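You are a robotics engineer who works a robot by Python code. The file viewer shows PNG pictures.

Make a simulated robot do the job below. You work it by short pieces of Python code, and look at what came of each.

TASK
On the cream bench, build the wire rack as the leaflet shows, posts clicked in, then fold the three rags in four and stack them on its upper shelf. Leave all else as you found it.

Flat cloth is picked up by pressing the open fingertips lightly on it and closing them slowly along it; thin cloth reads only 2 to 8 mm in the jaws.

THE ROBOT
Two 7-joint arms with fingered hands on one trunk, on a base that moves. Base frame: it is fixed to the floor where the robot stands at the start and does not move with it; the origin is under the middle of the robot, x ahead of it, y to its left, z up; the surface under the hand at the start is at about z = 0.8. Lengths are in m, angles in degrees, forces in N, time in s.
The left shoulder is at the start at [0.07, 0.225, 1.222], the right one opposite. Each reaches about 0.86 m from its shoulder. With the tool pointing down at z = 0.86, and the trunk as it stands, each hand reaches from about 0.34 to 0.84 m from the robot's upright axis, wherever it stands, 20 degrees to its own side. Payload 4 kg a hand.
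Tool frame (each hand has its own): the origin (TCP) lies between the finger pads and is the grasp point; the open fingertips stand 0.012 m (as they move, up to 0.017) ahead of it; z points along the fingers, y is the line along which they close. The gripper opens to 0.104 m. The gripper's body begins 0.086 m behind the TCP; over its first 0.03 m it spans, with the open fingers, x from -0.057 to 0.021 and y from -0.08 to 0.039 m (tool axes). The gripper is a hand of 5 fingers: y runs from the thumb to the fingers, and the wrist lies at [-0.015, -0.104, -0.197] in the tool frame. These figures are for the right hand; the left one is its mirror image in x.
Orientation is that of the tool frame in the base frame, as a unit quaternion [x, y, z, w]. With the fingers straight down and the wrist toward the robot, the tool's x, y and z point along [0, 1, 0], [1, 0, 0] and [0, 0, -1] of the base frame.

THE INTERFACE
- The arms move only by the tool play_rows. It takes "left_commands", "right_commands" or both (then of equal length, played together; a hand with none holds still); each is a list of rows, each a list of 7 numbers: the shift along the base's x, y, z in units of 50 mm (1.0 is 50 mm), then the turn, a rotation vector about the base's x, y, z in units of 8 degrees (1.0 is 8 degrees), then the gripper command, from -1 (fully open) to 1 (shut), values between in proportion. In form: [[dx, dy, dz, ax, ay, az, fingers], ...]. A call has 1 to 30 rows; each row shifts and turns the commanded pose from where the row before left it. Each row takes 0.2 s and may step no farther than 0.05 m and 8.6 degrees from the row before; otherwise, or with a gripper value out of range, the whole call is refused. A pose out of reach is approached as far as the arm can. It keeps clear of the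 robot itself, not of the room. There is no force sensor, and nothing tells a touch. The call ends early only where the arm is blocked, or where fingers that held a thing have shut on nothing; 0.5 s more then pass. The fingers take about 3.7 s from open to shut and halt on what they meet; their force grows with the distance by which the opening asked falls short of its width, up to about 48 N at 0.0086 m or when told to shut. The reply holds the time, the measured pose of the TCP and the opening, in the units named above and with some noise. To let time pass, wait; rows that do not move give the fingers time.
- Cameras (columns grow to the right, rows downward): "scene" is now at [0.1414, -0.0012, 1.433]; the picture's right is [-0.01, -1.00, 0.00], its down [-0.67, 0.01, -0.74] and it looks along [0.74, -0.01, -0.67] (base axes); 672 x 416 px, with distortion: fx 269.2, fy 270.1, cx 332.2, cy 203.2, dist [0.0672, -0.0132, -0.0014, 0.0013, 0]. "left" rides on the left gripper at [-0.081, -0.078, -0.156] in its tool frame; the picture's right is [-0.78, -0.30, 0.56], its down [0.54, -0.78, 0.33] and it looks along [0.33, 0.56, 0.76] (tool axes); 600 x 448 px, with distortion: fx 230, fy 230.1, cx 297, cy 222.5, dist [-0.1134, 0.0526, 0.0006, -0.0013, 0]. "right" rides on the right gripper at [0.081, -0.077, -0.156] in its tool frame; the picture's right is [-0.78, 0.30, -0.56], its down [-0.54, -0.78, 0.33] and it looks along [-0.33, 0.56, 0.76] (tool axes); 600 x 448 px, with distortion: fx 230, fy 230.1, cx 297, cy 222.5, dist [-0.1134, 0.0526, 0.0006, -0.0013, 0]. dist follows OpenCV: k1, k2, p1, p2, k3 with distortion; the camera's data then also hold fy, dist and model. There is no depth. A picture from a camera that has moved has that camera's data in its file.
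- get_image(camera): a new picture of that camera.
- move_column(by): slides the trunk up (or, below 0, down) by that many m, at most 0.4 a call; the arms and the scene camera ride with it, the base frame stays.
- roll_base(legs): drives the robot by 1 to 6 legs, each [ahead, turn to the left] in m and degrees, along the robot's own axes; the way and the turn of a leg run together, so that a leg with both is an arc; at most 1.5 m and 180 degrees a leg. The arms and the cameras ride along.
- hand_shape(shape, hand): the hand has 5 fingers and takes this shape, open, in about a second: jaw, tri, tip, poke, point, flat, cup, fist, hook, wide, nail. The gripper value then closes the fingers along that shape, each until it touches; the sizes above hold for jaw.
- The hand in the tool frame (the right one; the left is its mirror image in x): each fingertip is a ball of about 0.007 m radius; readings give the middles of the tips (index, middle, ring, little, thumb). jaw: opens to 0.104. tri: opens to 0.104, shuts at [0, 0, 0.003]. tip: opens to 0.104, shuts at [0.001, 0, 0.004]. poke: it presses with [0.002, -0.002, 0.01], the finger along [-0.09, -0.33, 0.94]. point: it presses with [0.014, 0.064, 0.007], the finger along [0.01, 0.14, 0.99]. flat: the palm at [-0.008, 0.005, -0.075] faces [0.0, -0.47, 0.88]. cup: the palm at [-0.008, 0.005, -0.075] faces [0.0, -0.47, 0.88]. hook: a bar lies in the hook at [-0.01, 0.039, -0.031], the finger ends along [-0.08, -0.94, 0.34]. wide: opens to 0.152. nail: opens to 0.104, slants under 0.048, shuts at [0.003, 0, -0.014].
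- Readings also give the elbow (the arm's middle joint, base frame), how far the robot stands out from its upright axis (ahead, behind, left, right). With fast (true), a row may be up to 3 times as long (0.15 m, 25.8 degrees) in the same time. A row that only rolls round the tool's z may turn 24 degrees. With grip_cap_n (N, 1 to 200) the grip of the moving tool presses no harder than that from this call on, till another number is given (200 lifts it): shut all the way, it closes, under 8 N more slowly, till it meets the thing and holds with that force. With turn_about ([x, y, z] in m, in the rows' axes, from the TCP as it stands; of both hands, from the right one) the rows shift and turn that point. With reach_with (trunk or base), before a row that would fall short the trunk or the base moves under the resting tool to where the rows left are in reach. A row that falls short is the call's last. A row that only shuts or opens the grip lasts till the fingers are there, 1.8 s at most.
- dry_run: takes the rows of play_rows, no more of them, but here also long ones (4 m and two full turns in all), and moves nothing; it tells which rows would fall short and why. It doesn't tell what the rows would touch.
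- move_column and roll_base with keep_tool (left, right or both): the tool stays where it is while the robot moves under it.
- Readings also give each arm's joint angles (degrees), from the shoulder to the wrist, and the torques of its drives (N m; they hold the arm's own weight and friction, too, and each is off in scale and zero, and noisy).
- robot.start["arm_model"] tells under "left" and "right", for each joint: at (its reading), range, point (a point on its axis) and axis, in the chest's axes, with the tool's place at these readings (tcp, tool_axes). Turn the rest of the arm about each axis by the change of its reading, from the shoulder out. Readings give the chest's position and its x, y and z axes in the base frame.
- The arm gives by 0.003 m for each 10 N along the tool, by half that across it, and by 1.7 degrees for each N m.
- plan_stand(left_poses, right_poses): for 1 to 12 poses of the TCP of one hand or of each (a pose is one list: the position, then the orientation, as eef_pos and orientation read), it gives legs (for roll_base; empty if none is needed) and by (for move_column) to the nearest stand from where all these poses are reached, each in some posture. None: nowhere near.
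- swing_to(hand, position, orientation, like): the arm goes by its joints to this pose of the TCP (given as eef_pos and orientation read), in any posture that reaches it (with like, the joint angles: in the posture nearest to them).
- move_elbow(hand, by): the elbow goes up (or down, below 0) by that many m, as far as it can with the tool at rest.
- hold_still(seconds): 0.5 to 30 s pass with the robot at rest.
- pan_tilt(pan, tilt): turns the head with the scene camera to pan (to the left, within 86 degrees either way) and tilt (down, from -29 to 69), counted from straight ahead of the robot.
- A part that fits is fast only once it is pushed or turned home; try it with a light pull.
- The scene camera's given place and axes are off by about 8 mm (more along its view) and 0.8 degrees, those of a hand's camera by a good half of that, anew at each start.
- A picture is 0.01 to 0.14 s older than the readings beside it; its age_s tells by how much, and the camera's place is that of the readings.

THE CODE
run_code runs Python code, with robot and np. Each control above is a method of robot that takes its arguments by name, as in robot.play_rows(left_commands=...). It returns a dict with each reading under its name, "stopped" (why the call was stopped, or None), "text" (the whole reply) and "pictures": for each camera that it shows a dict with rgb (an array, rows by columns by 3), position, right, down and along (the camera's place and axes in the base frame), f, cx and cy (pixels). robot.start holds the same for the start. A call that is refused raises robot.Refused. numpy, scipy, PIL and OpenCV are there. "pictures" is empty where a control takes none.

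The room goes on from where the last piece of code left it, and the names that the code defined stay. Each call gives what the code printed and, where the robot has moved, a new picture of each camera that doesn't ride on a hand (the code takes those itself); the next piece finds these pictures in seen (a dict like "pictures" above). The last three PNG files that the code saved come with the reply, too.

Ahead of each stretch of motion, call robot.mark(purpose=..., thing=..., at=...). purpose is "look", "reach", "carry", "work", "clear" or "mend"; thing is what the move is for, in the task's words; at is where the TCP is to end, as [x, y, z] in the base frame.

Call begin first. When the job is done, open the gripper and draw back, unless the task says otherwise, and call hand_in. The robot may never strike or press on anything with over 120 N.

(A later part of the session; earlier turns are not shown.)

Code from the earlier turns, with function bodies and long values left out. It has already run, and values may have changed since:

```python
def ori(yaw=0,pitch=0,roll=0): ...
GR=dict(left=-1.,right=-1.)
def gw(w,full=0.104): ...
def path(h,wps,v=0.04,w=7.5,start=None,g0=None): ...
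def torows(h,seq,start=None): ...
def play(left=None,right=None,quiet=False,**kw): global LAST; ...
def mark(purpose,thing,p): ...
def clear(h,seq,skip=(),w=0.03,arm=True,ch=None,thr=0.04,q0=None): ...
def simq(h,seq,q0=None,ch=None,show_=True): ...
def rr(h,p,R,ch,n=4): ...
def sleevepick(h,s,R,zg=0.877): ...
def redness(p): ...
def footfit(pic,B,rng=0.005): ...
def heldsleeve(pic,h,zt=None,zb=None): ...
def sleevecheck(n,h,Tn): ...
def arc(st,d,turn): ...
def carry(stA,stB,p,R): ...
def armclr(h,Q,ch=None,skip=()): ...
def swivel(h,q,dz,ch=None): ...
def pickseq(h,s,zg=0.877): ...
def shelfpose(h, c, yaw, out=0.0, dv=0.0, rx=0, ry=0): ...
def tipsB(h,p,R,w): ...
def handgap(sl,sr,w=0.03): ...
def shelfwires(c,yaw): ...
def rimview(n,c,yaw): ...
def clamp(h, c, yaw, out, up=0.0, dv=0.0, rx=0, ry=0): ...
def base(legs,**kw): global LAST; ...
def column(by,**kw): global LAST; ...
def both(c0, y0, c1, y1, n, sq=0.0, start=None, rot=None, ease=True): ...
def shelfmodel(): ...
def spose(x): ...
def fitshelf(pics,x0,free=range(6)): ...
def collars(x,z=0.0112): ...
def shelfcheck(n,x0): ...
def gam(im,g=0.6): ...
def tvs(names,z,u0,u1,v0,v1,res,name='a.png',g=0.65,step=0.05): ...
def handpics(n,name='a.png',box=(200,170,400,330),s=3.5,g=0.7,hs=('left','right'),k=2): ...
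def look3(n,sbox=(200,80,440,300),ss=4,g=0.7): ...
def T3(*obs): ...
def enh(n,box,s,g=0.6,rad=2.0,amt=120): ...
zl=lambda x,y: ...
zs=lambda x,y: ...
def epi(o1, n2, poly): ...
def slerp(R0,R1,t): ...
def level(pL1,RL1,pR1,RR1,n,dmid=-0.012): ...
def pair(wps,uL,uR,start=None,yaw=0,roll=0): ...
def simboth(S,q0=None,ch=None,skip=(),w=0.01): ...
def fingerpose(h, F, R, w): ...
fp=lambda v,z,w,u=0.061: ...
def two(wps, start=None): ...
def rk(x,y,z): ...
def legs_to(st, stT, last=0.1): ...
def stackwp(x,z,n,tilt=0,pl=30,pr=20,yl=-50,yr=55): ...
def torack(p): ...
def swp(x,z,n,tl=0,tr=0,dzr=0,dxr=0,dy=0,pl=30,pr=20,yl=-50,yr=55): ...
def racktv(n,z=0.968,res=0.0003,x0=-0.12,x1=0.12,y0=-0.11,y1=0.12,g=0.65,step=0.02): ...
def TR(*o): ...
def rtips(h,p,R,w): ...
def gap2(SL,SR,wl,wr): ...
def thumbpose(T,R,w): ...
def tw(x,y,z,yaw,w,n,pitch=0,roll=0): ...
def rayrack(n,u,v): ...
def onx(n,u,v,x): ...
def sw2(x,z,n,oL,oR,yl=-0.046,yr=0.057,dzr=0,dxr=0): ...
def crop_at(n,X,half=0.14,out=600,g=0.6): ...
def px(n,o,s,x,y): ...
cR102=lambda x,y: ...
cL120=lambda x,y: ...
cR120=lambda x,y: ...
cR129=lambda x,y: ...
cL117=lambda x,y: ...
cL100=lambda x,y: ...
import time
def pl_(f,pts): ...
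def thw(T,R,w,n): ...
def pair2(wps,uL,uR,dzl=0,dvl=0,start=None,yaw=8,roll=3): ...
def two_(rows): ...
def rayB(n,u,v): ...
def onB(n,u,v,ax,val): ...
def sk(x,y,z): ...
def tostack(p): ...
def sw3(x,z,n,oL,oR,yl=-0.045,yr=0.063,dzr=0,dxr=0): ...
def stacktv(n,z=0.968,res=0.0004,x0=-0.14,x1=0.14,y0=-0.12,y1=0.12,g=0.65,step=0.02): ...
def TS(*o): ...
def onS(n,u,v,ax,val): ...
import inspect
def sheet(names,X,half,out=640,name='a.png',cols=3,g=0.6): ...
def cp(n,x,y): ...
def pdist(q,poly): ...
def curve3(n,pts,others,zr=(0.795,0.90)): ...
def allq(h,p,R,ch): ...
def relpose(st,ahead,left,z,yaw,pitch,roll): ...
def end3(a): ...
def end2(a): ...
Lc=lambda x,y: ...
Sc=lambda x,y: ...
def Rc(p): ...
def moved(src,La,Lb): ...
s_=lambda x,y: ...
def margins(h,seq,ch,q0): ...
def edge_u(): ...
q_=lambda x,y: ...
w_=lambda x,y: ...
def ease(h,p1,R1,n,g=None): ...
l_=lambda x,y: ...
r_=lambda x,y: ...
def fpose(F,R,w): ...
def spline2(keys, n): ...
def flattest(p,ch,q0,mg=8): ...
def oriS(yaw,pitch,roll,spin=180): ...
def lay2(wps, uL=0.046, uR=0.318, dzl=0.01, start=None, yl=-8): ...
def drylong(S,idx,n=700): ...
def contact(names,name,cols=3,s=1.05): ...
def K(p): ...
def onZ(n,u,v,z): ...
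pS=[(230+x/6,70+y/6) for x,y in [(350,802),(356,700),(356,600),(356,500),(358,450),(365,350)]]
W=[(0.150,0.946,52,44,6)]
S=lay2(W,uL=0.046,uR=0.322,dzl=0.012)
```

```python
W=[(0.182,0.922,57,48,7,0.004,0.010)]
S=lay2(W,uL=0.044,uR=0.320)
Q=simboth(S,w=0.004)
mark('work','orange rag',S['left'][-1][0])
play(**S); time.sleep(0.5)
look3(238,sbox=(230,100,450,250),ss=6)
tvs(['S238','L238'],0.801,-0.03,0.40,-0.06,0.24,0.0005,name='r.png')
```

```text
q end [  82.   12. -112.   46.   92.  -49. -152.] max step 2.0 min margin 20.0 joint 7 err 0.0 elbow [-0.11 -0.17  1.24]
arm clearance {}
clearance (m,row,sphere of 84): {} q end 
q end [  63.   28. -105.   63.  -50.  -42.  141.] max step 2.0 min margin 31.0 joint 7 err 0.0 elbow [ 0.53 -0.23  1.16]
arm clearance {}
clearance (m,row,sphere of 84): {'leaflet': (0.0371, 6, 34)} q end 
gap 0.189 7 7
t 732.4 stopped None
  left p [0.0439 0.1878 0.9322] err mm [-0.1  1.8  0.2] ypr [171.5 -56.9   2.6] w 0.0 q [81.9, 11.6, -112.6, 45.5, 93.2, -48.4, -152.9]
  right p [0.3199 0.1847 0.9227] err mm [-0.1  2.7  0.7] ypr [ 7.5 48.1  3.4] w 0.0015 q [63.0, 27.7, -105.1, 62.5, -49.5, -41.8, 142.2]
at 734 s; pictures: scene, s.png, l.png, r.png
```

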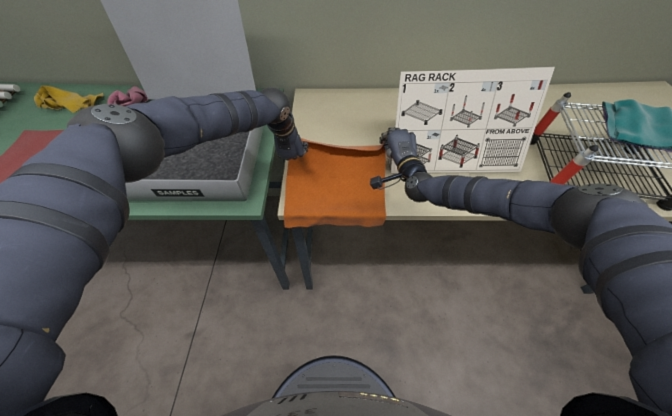

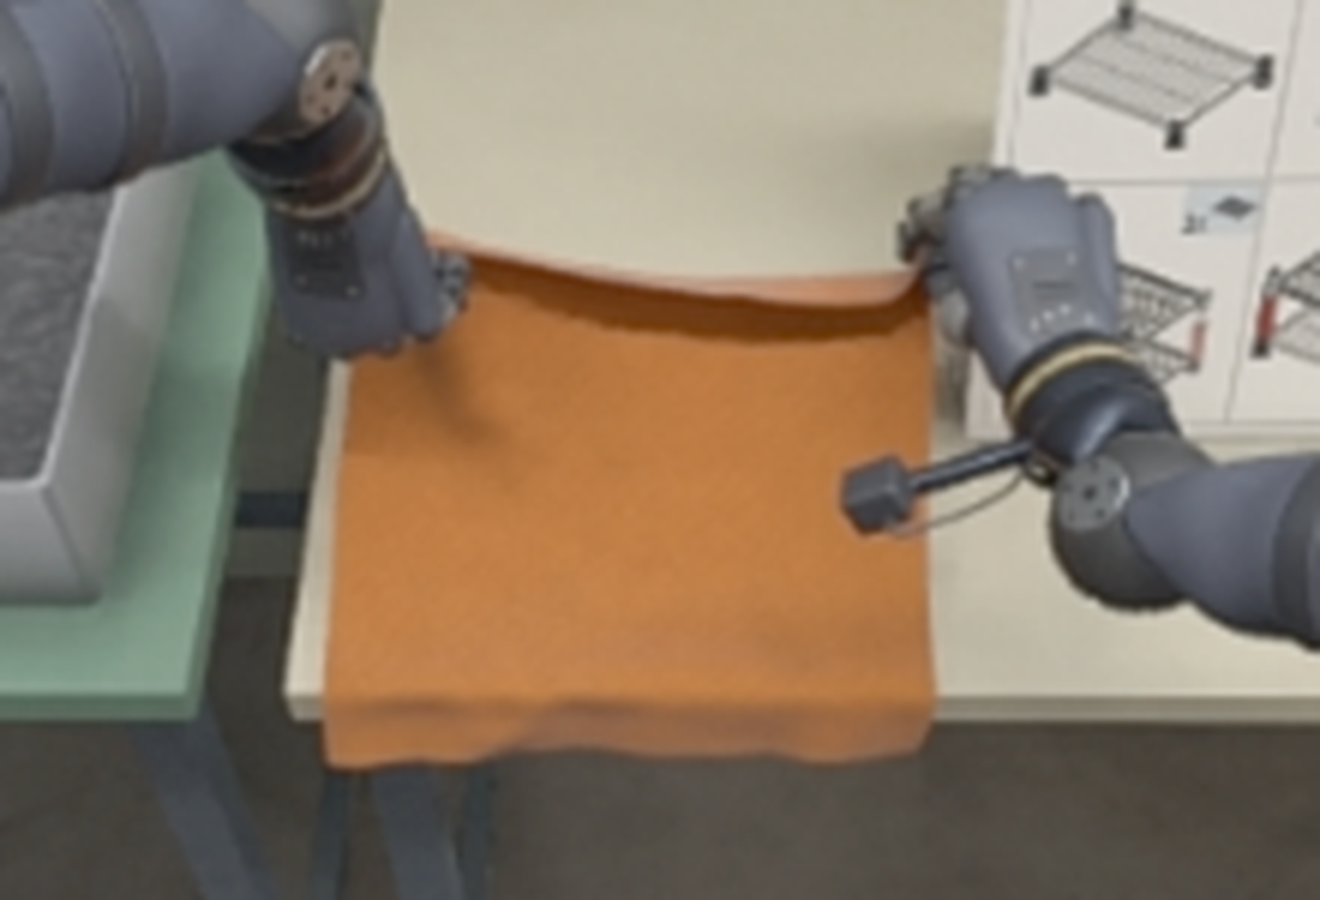

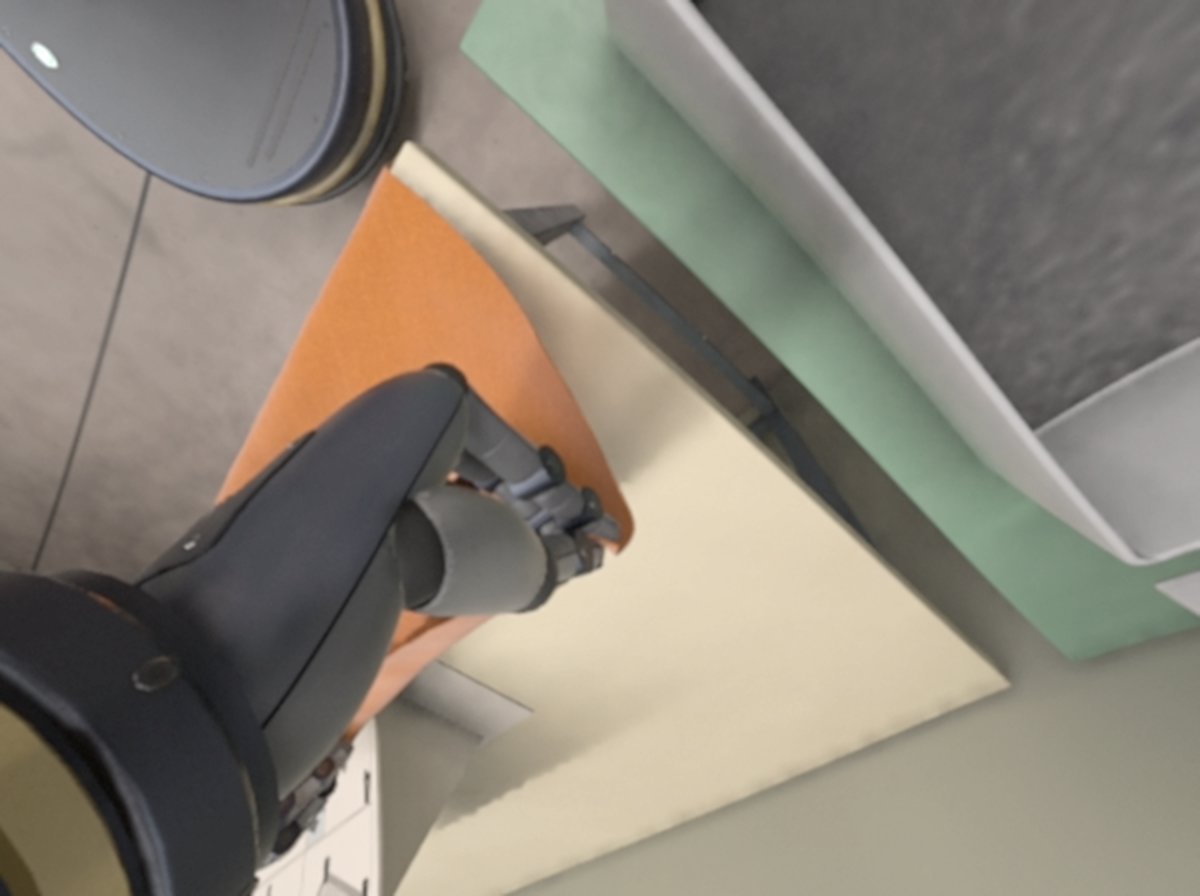

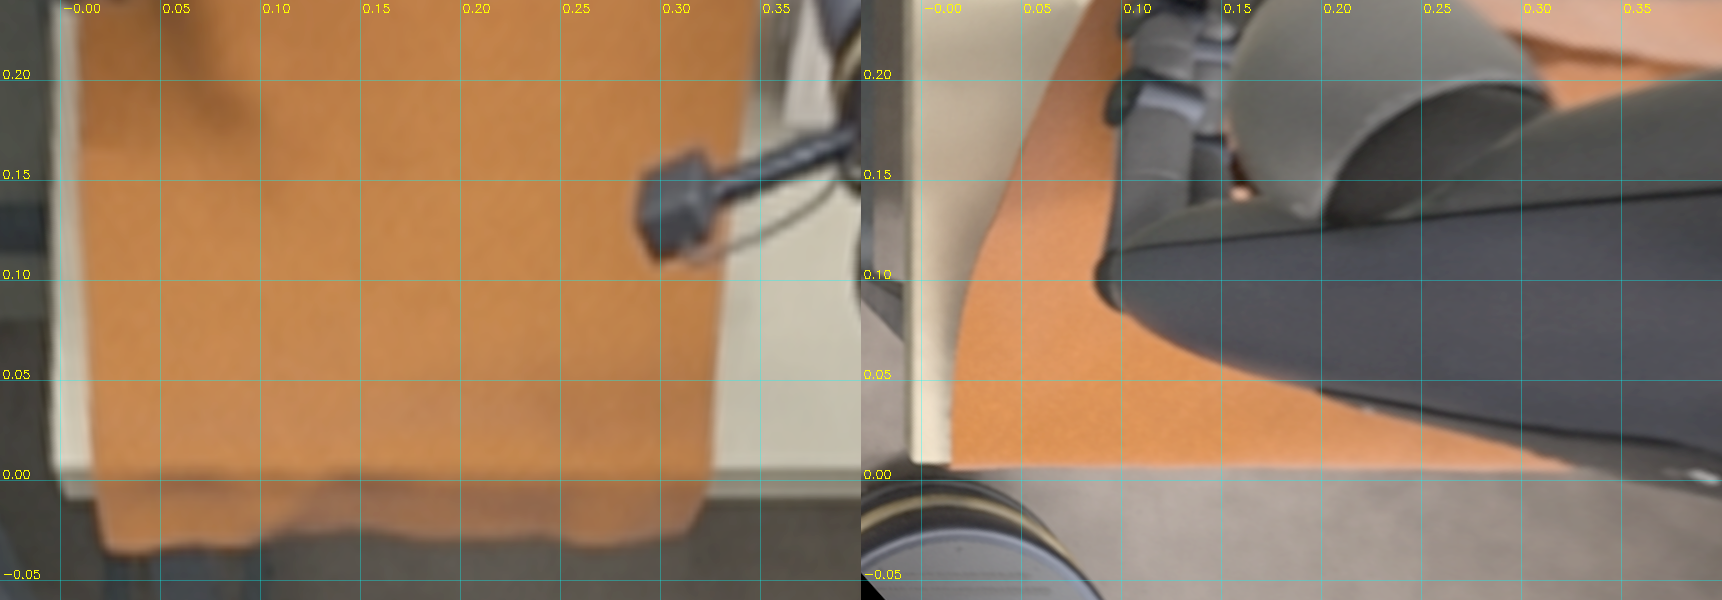

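```python
for vr,zr,yw,pt in [(0.205,0.920,8,50),(0.205,0.920,-3,50),(0.215,0.925,-3,52),(0.22,0.925,-8,52)]:
    S=two([(np.array([0.040,0.222,0.913]),oriS(-8,64,-3),np.array([0.315,vr,zr]),ori(yw,pt,3),7)])
    print(vr,zr,yw,np.hypot(vr-0.005,zr-0.8).round(3)); Q=simboth(S,w=0.004)
print(drylong(S,[6],100))
```

```text
0.205 0.92 8 0.233
q end [  76.    7. -111.   32.   93.  -40. -160.] max step 3.0 min margin 12.0 joint 7 err 0.0 elbow [-0.08 -0.18  1.21]
arm clearance {}
clearance (m,row,sphere of 84): {} q end 
q end [  62.   23. -105.   54.  -55.  -41.  148.] max step 1.0 min margin 24.0 joint 7 err 0.0 elbow [ 0.5  -0.22  1.15]
arm clearance {}
clearance (m,row,sphere of 84): {'leaflet': (0.0221, 6, 51)} q end 
gap 0.193 7 7
0.205 0.92 -3 0.233
q end [  76.    7. -111.   32.   93.  -40. -160.] max step 3.0 min margin 12.0 joint 7 err 0.0 elbow [-0.08 -0.18  1.21]
arm clearance {}
clearance (m,row,sphere of 84): {} q end 
q end [  61.   20. -102.   55.  -40.  -50.  134.] max step 2.0 min margin 32.0 joint 7 err 0.0 elbow [ 0.49 -0.22  1.14]
arm clearance {}
clearance (m,row,sphere of 84): {'leaflet': (0.0258, 6, 34)} q end 
gap 0.16 7 7
0.215 0.925 -3 0.244
q end [  76.    7. -111.   32.   93.  -40. -160.] max step 3.0 min margin 12.0 joint 7 err 0.0 elbow [-0.08 -0.18  1.21]
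arm clearance {}
clearance (m,row,sphere of 84): {} q end 
q end [  61.   18. -102.   51.  -43.  -49.  137.] max step 2.0 min margin 31.0 joint 7 err 0.0 elbow [ 0.48 -0.22  1.14]
arm clearance {}
clearance (m,row,sphere of 84): {'leaflet': (0.0219, 6, 34)} q end 
gap 0.156 7 7
0.22 0.925 -8 0.249
q end [  76.    7. -111.   32.   93.  -40. -160.] max step 3.0 min margin 12.0 joint 7 err 0.0 elbow [-0.08 -0.18  1.21]
arm clearance {}
clearance (m,row,sphere of 84): {} q end 
q end [  60.   15. -101.   48.  -39.  -52.  133.] max step 3.0 min margin 32.0 joint 7 err 0.0 elbow [ 0.46 -0.21  1.13]
arm clearance {}
clearance (m,row,sphere of 84): {'leaflet': (0.0203, 6, 34)} q end 
gap 0.136 7 7
every row is in reach
left fingertips at the last pose, as now bent (base frame): [[0.464, 0.207, 0.
at 734 s; pictures: scene
```

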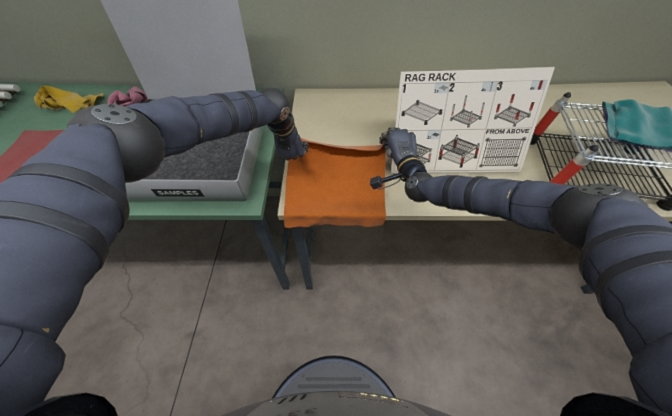

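```python
S=two([(np.array([0.040,0.220,0.914]),oriS(-8,64,-3),np.array([0.316,0.208,0.919]),ori(0,51,3),7)])
mark('work','orange rag',S['left'][-1][0])
play(**S); time.sleep(0.5)
look3(239,sbox=(230,100,450,250),ss=6)
tvs(['S239','L239'],0.801,-0.03,0.40,-0.06,0.24,0.0005,name='r.png')
```

```text
t 735.9 stopped None
  left p [0.0401 0.222  0.9143] err mm [0.1 2.  0.3] ypr [170.9 -64.    1.9] w 0.0 q [76.3, 6.9, -110.1, 32.6, 92.1, -40.8, -159.5]
  right p [0.3165 0.2104 0.9203] err mm [0.5 2.4 1.3] ypr [-0.7 51.2  3.6] w 0.0015 q [60.4, 19.8, -101.9, 52.1, -46.1, -46.9, 139.5]
at 736 s; pictures: scene, s.png, l.png, r.png
```

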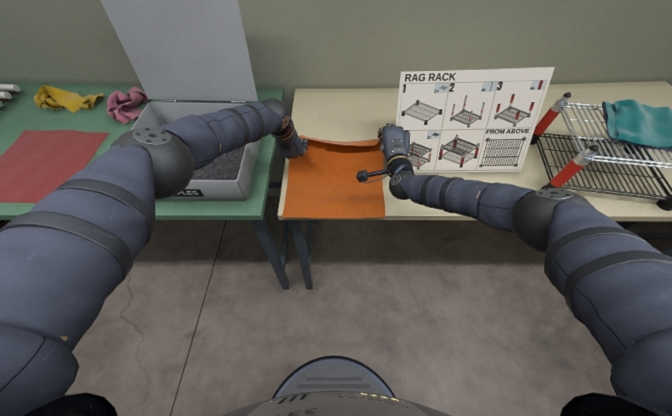

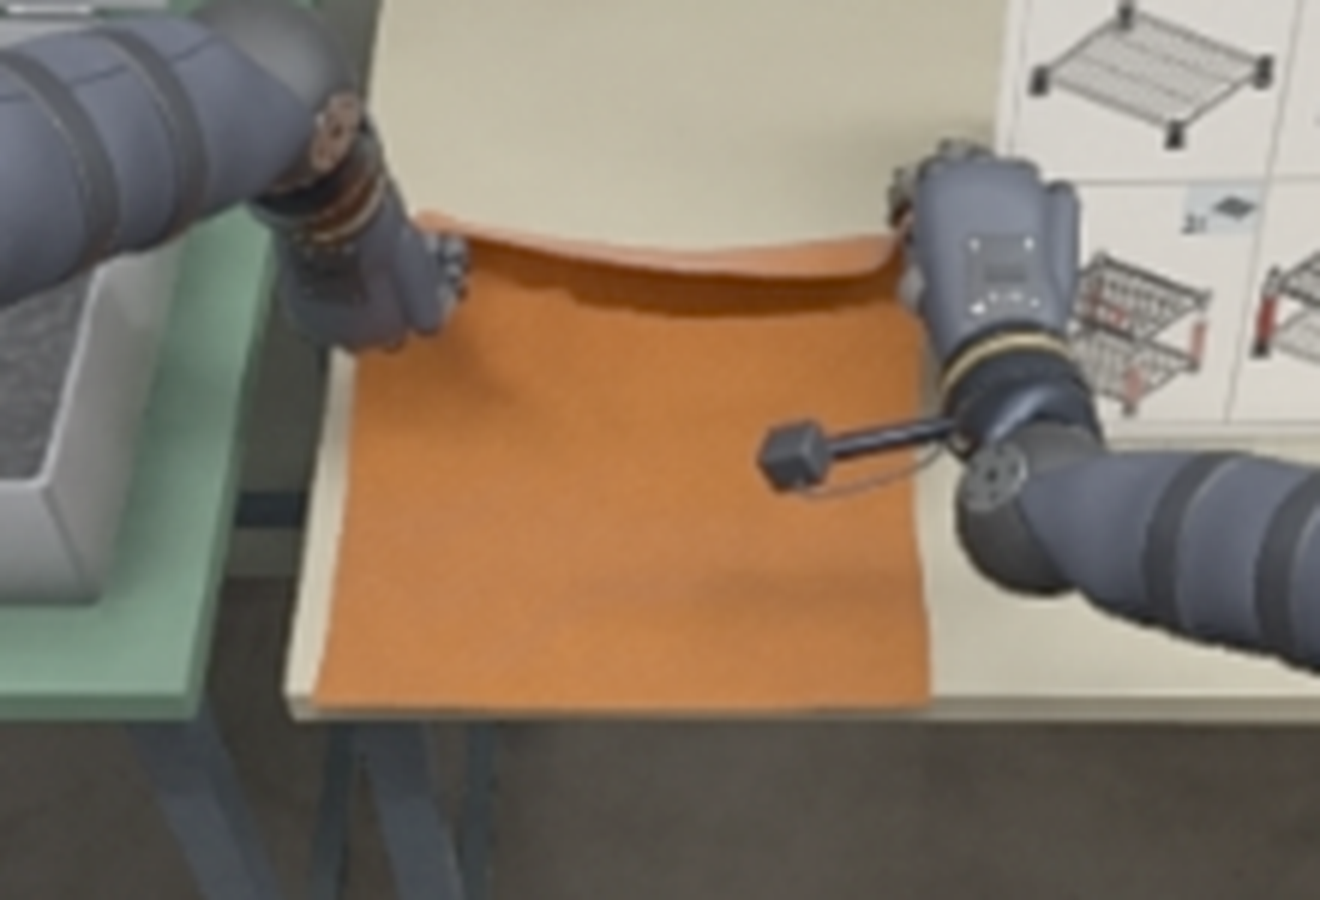

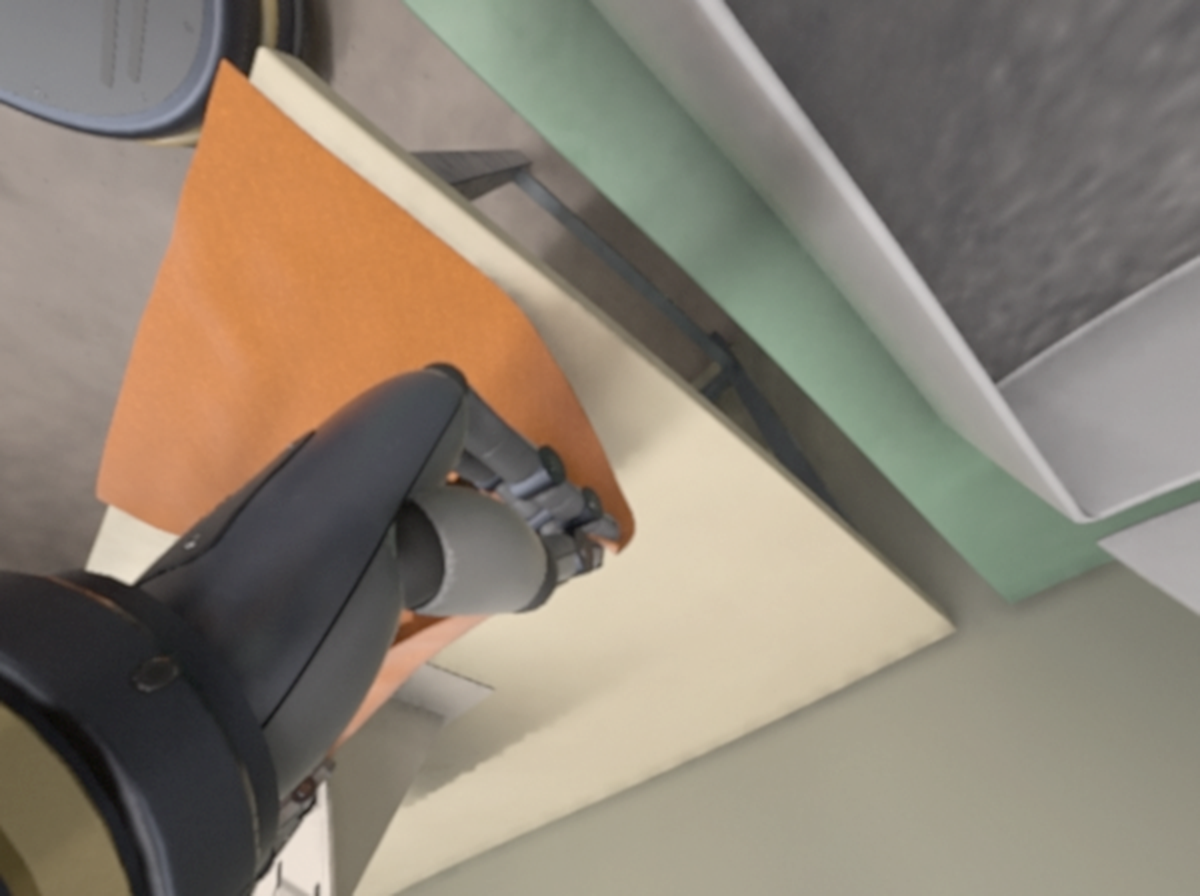

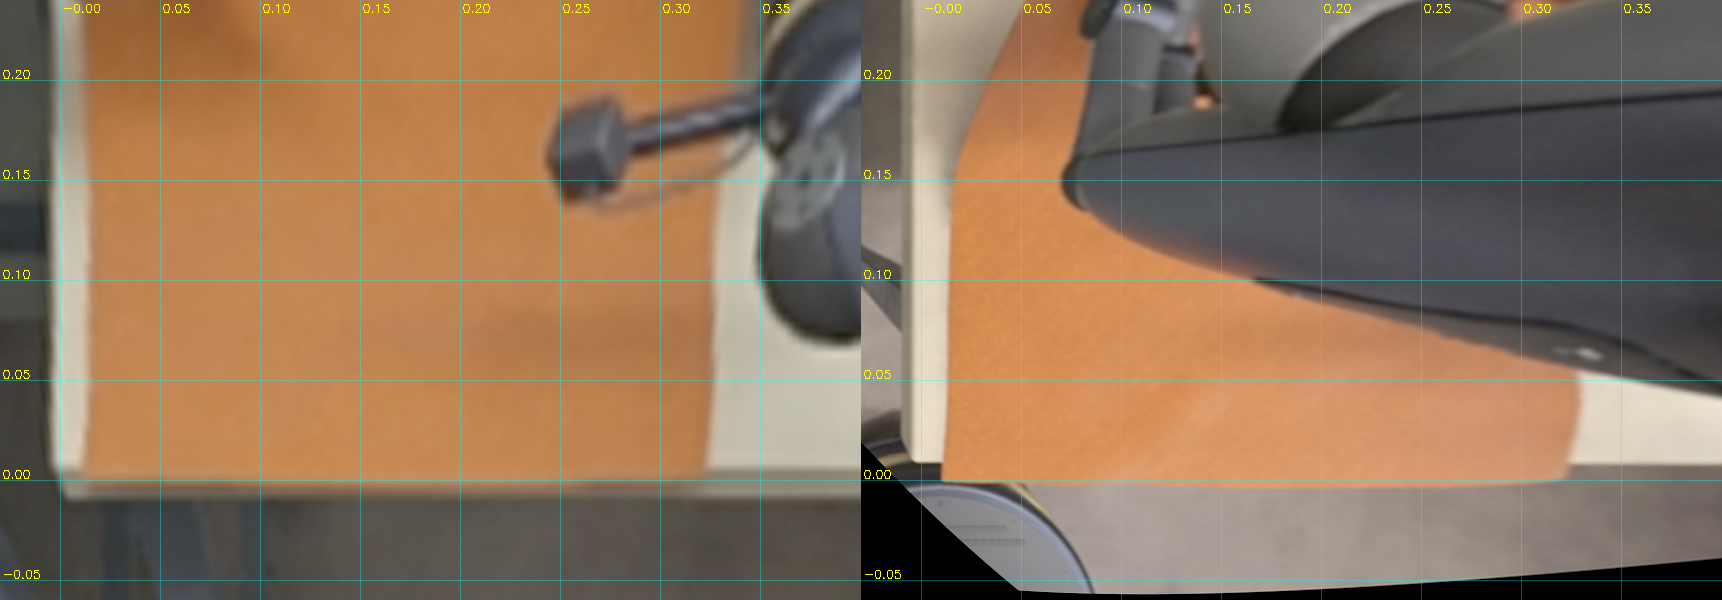

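```python
rows=[((0.039,0.185,0.927),58,(0.315,0.180,0.926),(4,48),3),((0.038,0.150,0.946),52,(0.314,0.148,0.943),(8,46),3),((0.037,0.115,0.932),48,(0.313,0.114,0.929),(8,45),3),((0.035,0.072,0.888),46,(0.312,0.072,0.886),(8,45),4),((0.033,0.030,0.842),45,(0.310,0.030,0.840),(8,45),4)]
S=two([(np.array(a),oriS(-8,pl,-3),np.array(b),ori(o[0],o[1],3),n) for a,pl,b,o,n in rows])
Q=simboth(S,w=0.004)
mark('work','orange rag',S['left'][-1][0])
play(**S); time.sleep(0.3)
look3(240,sbox=(230,120,450,270),ss=6)
tvs(['S240'],0.806,-0.03,0.40,-0.06,0.24,0.0004,name='s.png')
```

```text
q end [  80.   23. -121.   77.   83.  -48. -130.] max step 7.0 min margin 17.0 joint 7 err 0.0 elbow [-0.17 -0.19  1.24]
arm clearance {}
clearance (m,row,sphere of 84): {'bench': (0.0222, 16, 2)} q end 
q end [  51.   35. -109.   83.  -52.  -60.  135.] max step 5.0 min margin 35.0 joint 7 err 0.0 elbow [ 0.57 -0.28  1.12]
arm clearance {}
clearance (m,row,sphere of 84): {'leaflet': (0.0289, 0, 34), 'bench': (0.0235, 16, 68)} q end 
gap 0.173 17 17
t 739.9 stopped None
  left p [0.0329 0.0311 0.8424] err mm [-0.1  1.1  0.4] ypr [171.7 -44.9   2.8] w 0.0 q [81.3, 22.3, -122.2, 76.6, 83.8, -46.9, -129.9]
  right p [0.31   0.0325 0.8414] err mm [-0.   2.5  1.4] ypr [ 7.5 45.4  3.6] w 0.0015 q [51.3, 35.1, -109.3, 82.7, -52.3, -60.3, 136.0]
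at 740 s; pictures: scene, l.png, r.png, s.png
```

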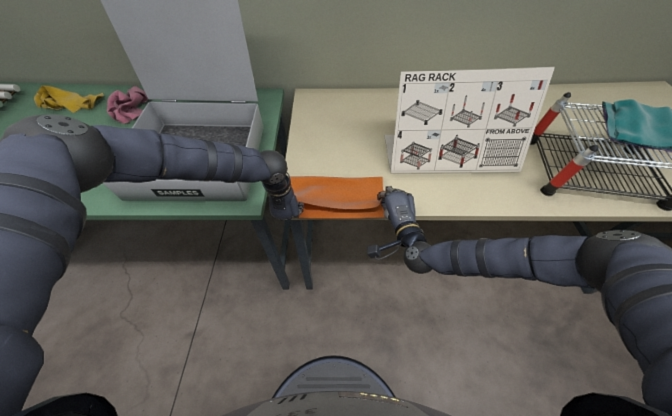

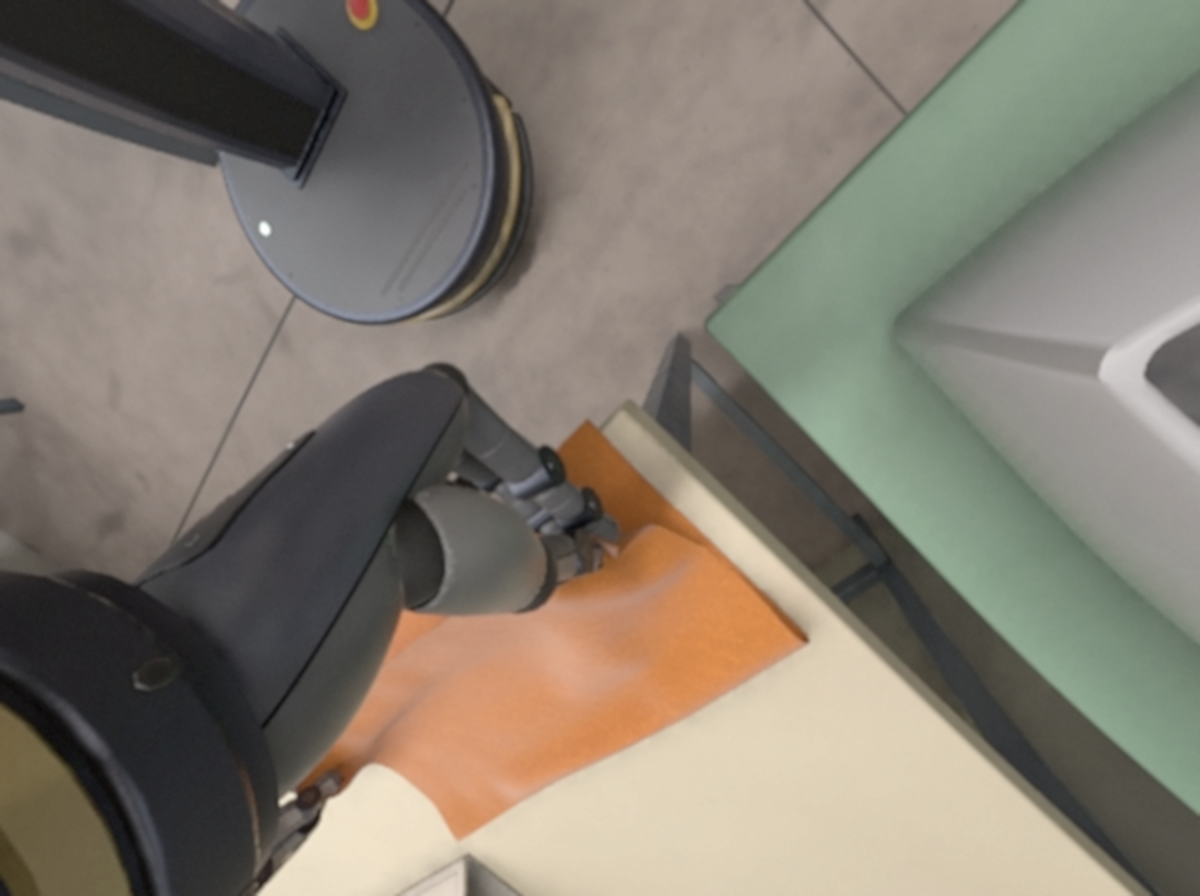

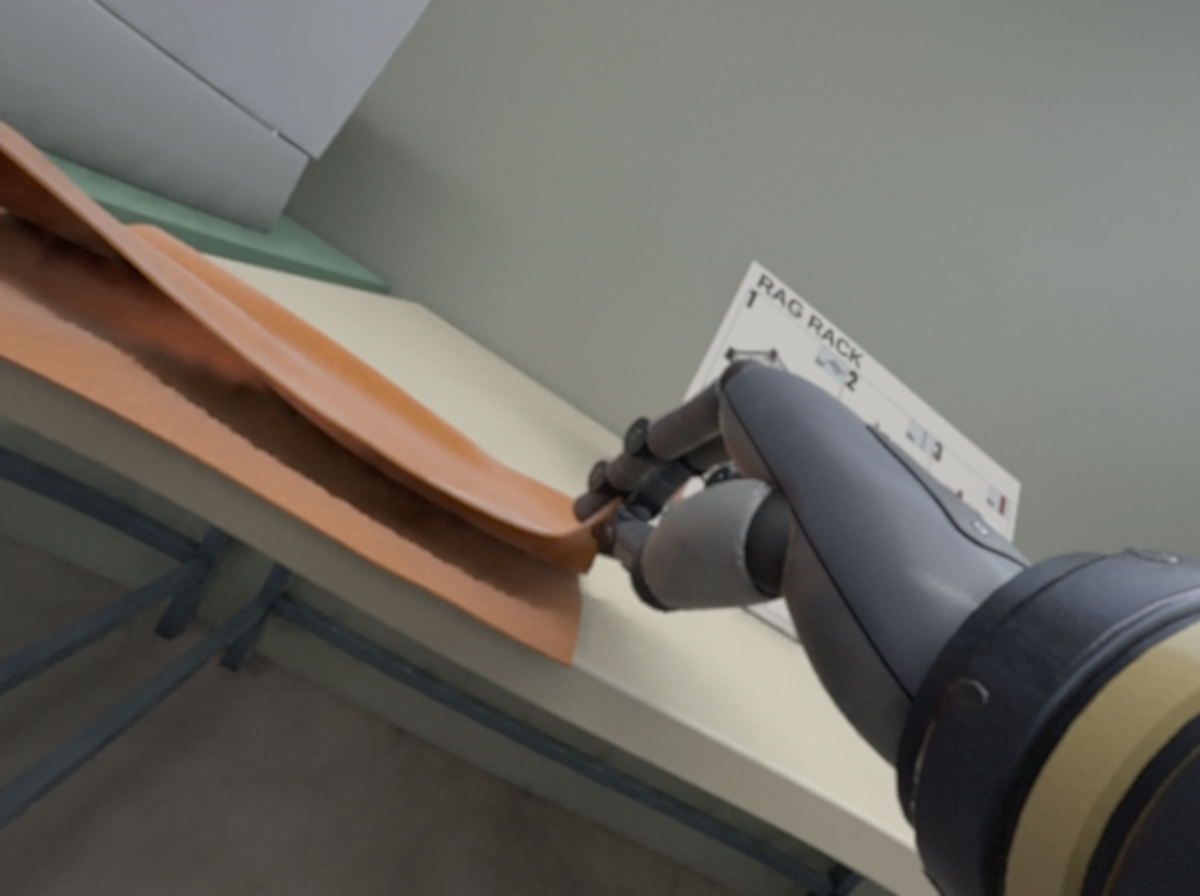

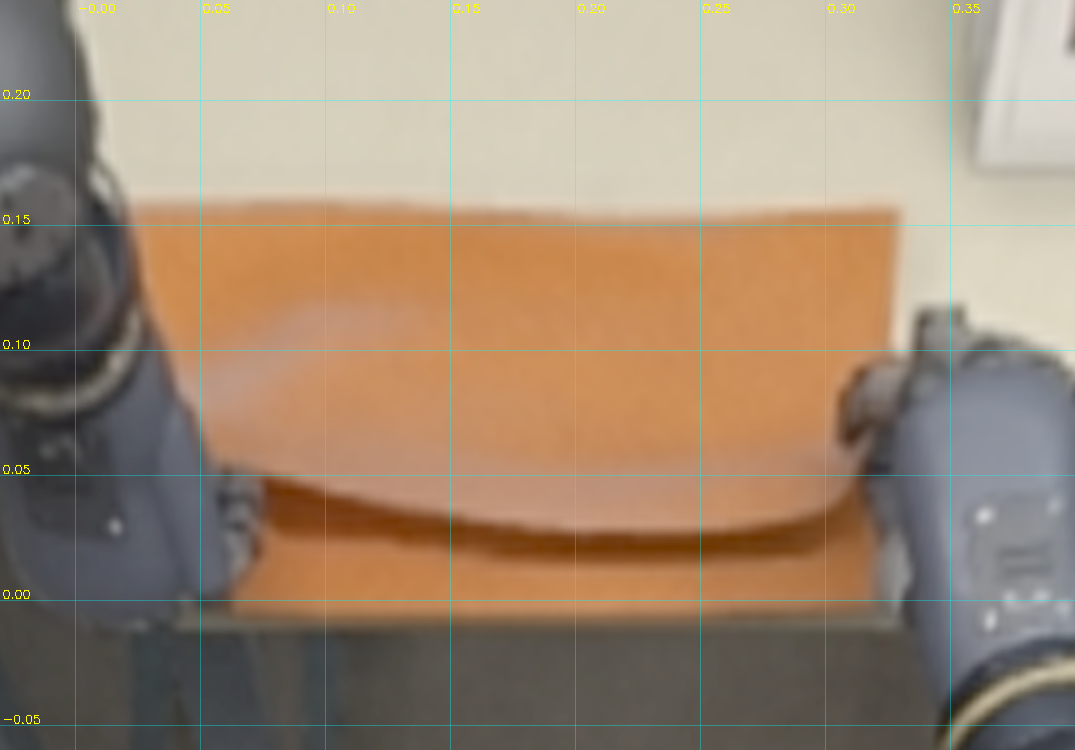

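```python
S=two([(np.array([0.030,0.007,0.828]),oriS(-6,45,-3),np.array([0.310,0.006,0.823]),ori(8,45,3),4)])
Q=simboth(S,w=0.004)
mark('work','orange rag',S['left'][-1][0])
play(**S); time.sleep(0.3)
look3(241,sbox=(230,120,450,270),ss=6)
tvs(['S241','L241'],0.804,-0.03,0.37,-0.06,0.20,0.00042,name='s.png')
```

```text
q end [  81.   24. -124.   81.   79.  -45. -122.] max step 2.0 min margin 23.0 joint 3 err 0.0 elbow [-0.17 -0.19  1.24]
arm clearance {}
clearance (m,row,sphere of 84): {'bench': (0.0116, 3, 0)} q end 
q end [  49.   35. -110.   83.  -54.  -63.  136.] max step 1.0 min margin 36.0 joint 7 err 0.0 elbow [ 0.57 -0.29  1.11]
arm clearance {}
clearance (m,row,sphere of 84): {'bench': (0.0066, 3, 68)} q end 
gap 0.192 4 4
t 741.2 stopped None
  left p [0.0301 0.0083 0.8281] err mm [0.1 1.3 0.1] ypr [173.4 -44.9   2.7] w 0.0 q [80.4, 23.5, -123.6, 80.6, 79.0, -45.6, -122.8]
  right p [0.3102 0.009  0.8236] err mm [0.2 3.  0.6] ypr [ 7.4 45.3  3.7] w 0.0015 q [48.1, 35.1, -109.5, 82.9, -54.7, -62.8, 136.7]
at 741 s; pictures: scene, l.png, r.png, s.png
```

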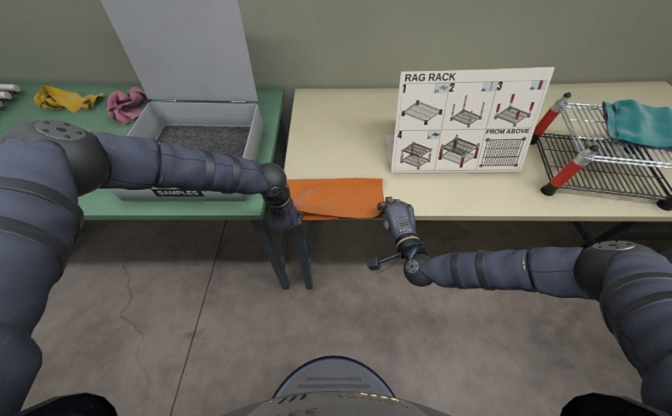

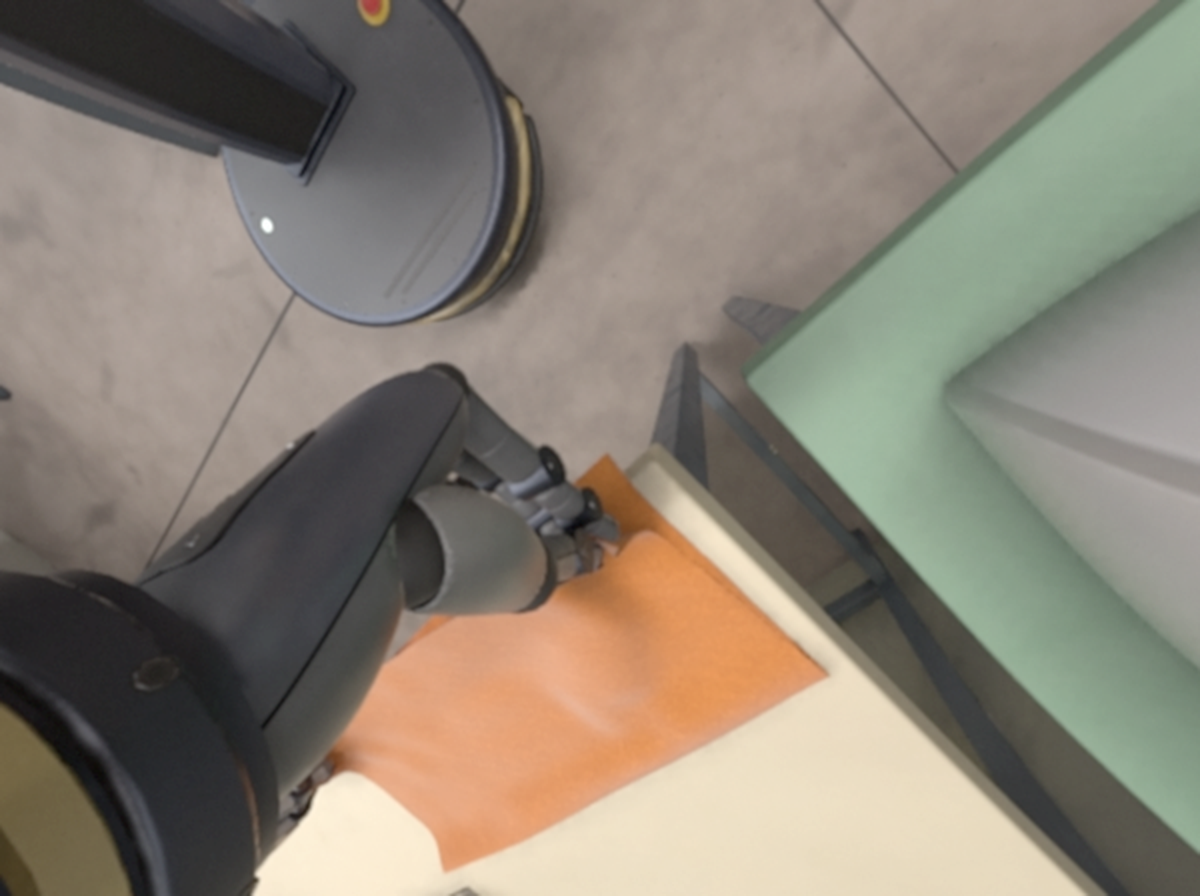

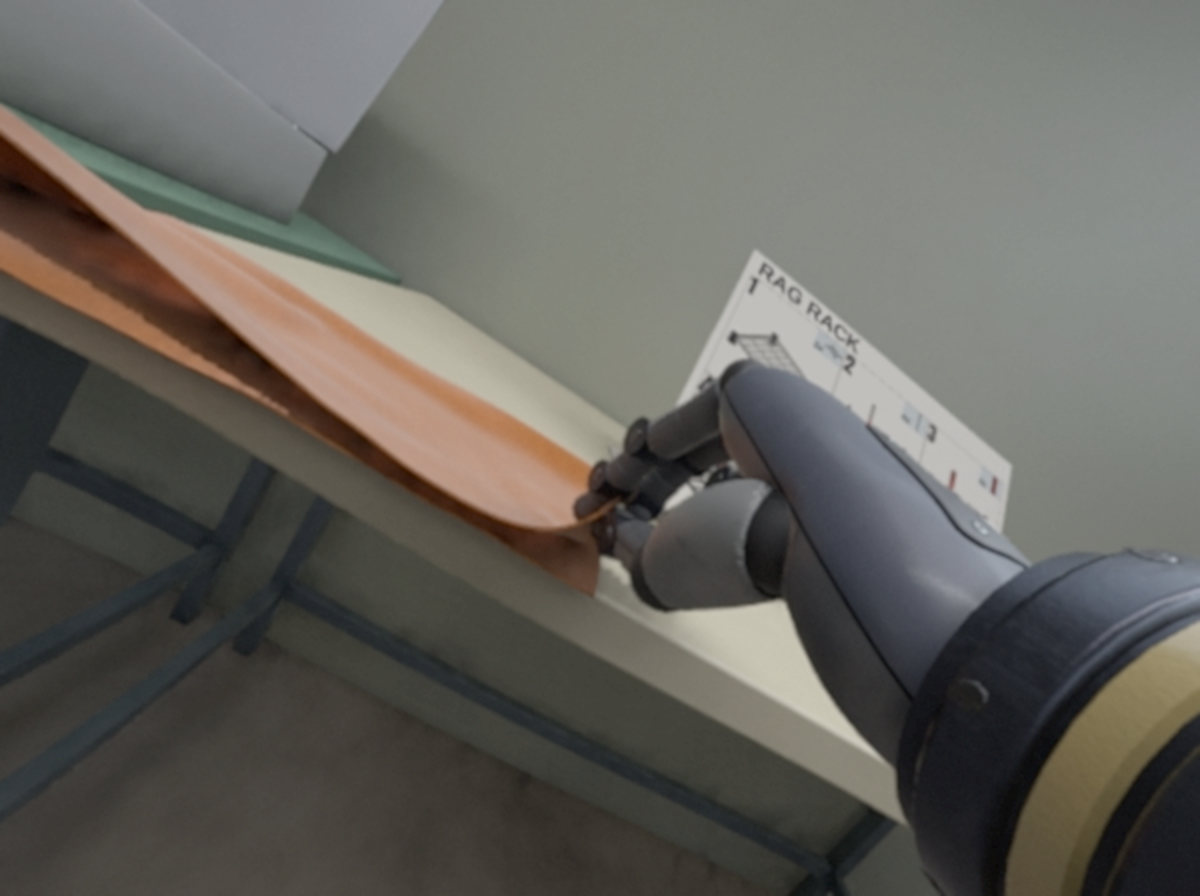

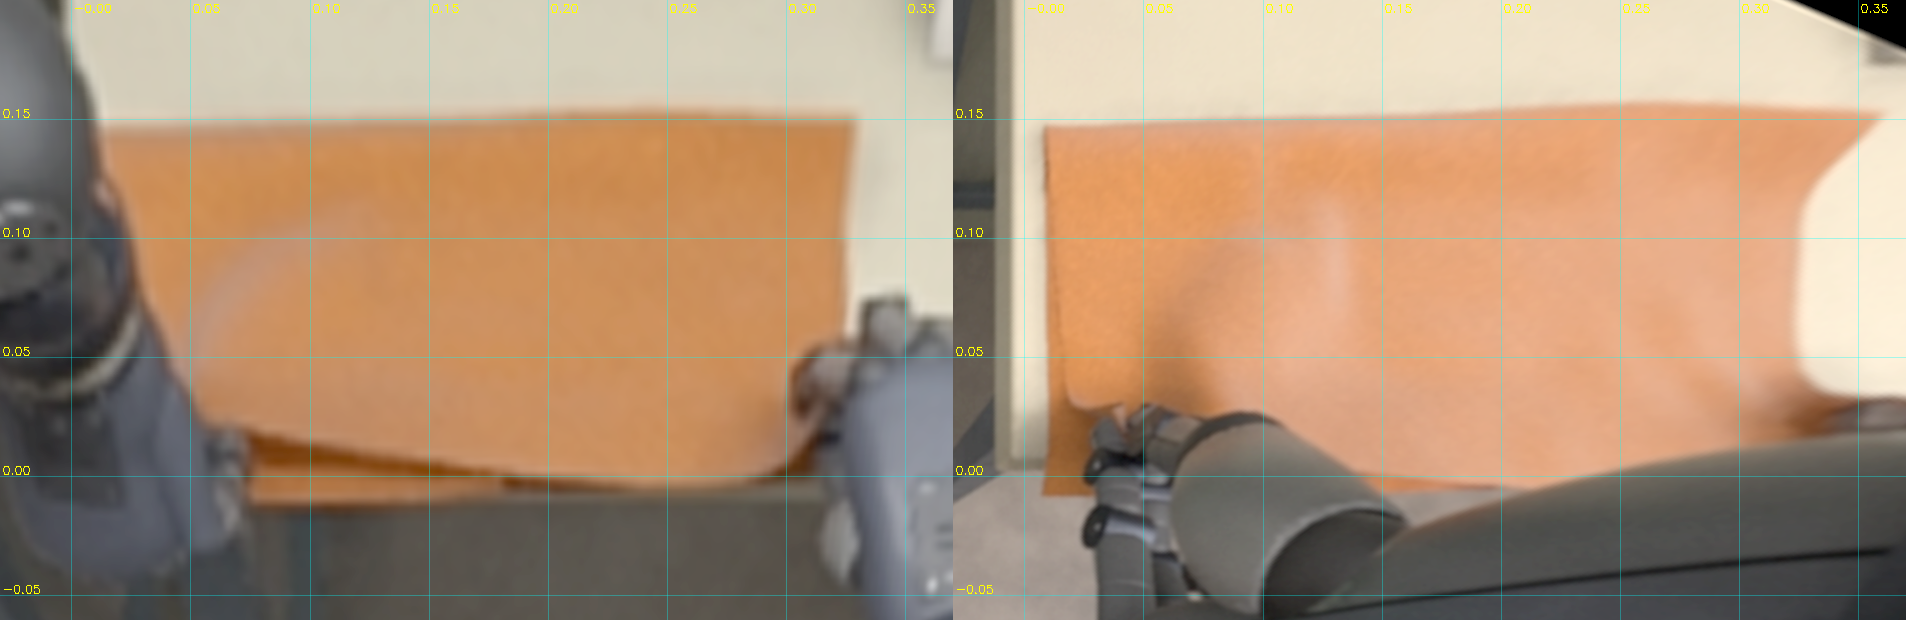

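```python
RL0=oriS(-6,45,-3); RR0=ori(8,45,3)
relL=path('left',[dict(p=[0.027,0.003,0.827],R=RL0,n=2),dict(p=[0.027,0.002,0.831],g=gw(0.015),gnow=True,n=2),dict(p=[0.025,-0.045,0.828],g=gw(0.022),n=4)])
relR=path('right',[dict(p=[0.310,0.005,0.822],R=RR0,n=2),dict(p=[0.310,0.005,0.827],g=gw(0.015),gnow=True,n=2),dict(p=[0.312,-0.040,0.829],g=gw(0.022),n=4)])
def spinpath(p0,pm,p1,o0,o1,s0,s1,g0,g1,n):
    out=[]
    for t in np.arange(1,n+1)/n:
        s=0.5*t+0.5*(0.5-0.5*np.cos(np.pi*t)); p=(1-s)**2*np.array(p0)+2*s*(1-s)*np.array(pm)+s*s*np.array(p1); o=np.array(o0)+(np.array(o1)-np.array(o0))*s
        out.append((p,oriS(*o,spin=s0+(s1-s0)*s),g0+(g1-g0)*s))
    return out
Rg=ori(-8,58); pg=thumbpose([0.030,-0.045,0.770],Rg,0.055); print(pg)
for s1 in (0,360):
    fl=spinpath(relL[-1][0],[0.03,-0.11,0.85],pg,(-6,45,-3),(-8,58,0),180,s1,gw(0.022),gw(0.055),28)
    Q=simq('left',relL+fl); print(Q[::4].round(0)); clear('left',relL[-1:]+fl,arm=False,w=0.05); armclr('left',Q)
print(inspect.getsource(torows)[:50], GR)
```

```text
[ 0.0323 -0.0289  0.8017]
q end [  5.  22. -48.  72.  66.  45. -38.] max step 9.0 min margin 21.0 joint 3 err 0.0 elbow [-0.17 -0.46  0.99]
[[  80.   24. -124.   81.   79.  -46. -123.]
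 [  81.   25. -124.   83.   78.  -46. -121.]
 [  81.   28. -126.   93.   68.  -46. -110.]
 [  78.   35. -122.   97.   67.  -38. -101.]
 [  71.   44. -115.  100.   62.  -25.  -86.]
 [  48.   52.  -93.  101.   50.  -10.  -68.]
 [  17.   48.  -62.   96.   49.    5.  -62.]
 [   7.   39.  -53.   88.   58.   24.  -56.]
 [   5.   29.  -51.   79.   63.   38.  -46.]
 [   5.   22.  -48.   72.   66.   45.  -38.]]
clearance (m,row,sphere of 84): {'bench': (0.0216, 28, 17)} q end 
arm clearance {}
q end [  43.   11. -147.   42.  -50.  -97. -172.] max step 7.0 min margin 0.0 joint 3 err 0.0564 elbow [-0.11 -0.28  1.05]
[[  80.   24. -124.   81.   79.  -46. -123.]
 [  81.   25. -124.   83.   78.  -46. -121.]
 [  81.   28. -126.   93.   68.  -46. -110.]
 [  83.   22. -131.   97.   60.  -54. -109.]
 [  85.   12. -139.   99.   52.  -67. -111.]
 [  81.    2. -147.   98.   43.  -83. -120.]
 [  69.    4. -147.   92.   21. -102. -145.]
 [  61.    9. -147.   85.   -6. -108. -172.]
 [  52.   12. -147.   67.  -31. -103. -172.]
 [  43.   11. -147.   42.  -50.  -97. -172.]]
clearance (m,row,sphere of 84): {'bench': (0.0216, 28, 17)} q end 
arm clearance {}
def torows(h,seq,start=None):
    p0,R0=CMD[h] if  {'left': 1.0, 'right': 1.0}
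at 741 s; pictures: none, as the robot has not moved
```

```python
Rg=ori(-8,58); pg=thumbpose([0.030,-0.040,0.765],Rg,0.055)
fl=spinpath(relL[-1][0],[0.03,-0.11,0.85],pg,(-6,45,-3),(-8,58,0),180,0,gw(0.022),gw(0.055),28)
fr=path('right',[dict(p=[0.30,-0.05,0.87],R=ori(12,35,2),g=gw(0.03),n=4),dict(p=[0.27,-0.03,0.93],R=ori(18,20,0),g=gw(0.038),n=5)],start=relR[-1][:2],g0=gw(0.022))
SL=relL+fl; SR=relR+fr; SR=SR+[SR[-1]]*(len(SL)-len(SR))
S={'left':SL,'right':SR}
Q=simboth(S,w=0.04)
print(max(np.degrees((b[1]*a[1].inv()).magnitude()) for a,b in zip(SL[:-1],SL[1:])))
print(drylong(S,[3,7,11,14,17,20,23,26,29,32,35],500))
```

```text
q end [  7.  22. -50.  69.  67.  47. -37.] max step 9.0 min margin 21.0 joint 3 err 0.0 elbow [-0.17 -0.45  0.99]
arm clearance {}
clearance (m,row,sphere of 84): {'bench': (0.0074, 0, 0)} q end 
q end [  74.   43. -113.  114.   -3.  -53.   98.] max step 8.0 min margin 30.0 joint 4 err 0.0 elbow [ 0.6  -0.25  1.22]
arm clearance {}
clearance (m,row,sphere of 84): {'bench': (0.0064, 0, 68)} q end 
gap 0.187 36 36
8.202899376990368
every row is in reach
left fingertips at the last pose, as now bent (base frame): [[0.267, 0.058, 0.796], [0.263, 0.076, 0.798], [0.248, 0.086, 0.797], [0.233, 0.095, 0.804], [0.26, 0.065, 0.792]]
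right fingertips at the last pose, as now bent (base frame): [[0.397, -0.122, 0.93], [0.411, -0.135, 0.931], [0.424, -0.147, 0.931], [0.433, -0.157, 0.944], [0.402, -0.131, 0.934]]
at 741 s; pictures: scene
```

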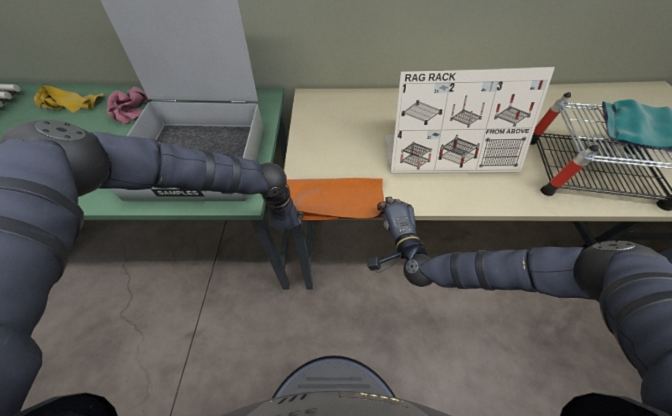

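```python
mark('clear','orange rag',relL[-1][0])
play(left=relL,right=relR)
look3(242,sbox=(230,120,450,270),ss=6)
tvs(['S242','L242'],0.803,-0.03,0.37,-0.06,0.20,0.00042,name='s.png')
```

```text
t 743.3 stopped None
  left p [ 0.0254 -0.0442  0.8278] err mm [ 0.4  0.8 -0.2] ypr [173.4 -44.9   2.7] w 0.0224 q [81.2, 27.9, -125.8, 93.2, 68.7, -46.2, -110.6]
  right p [ 0.3128 -0.0378  0.8302] err mm [0.8 2.2 1.2] ypr [ 7.5 45.4  3.6] w 0.022 q [46.1, 39.1, -111.0, 91.8, -56.1, -68.3, 133.3]
at 743 s; pictures: scene, l.png, r.png, s.png
```

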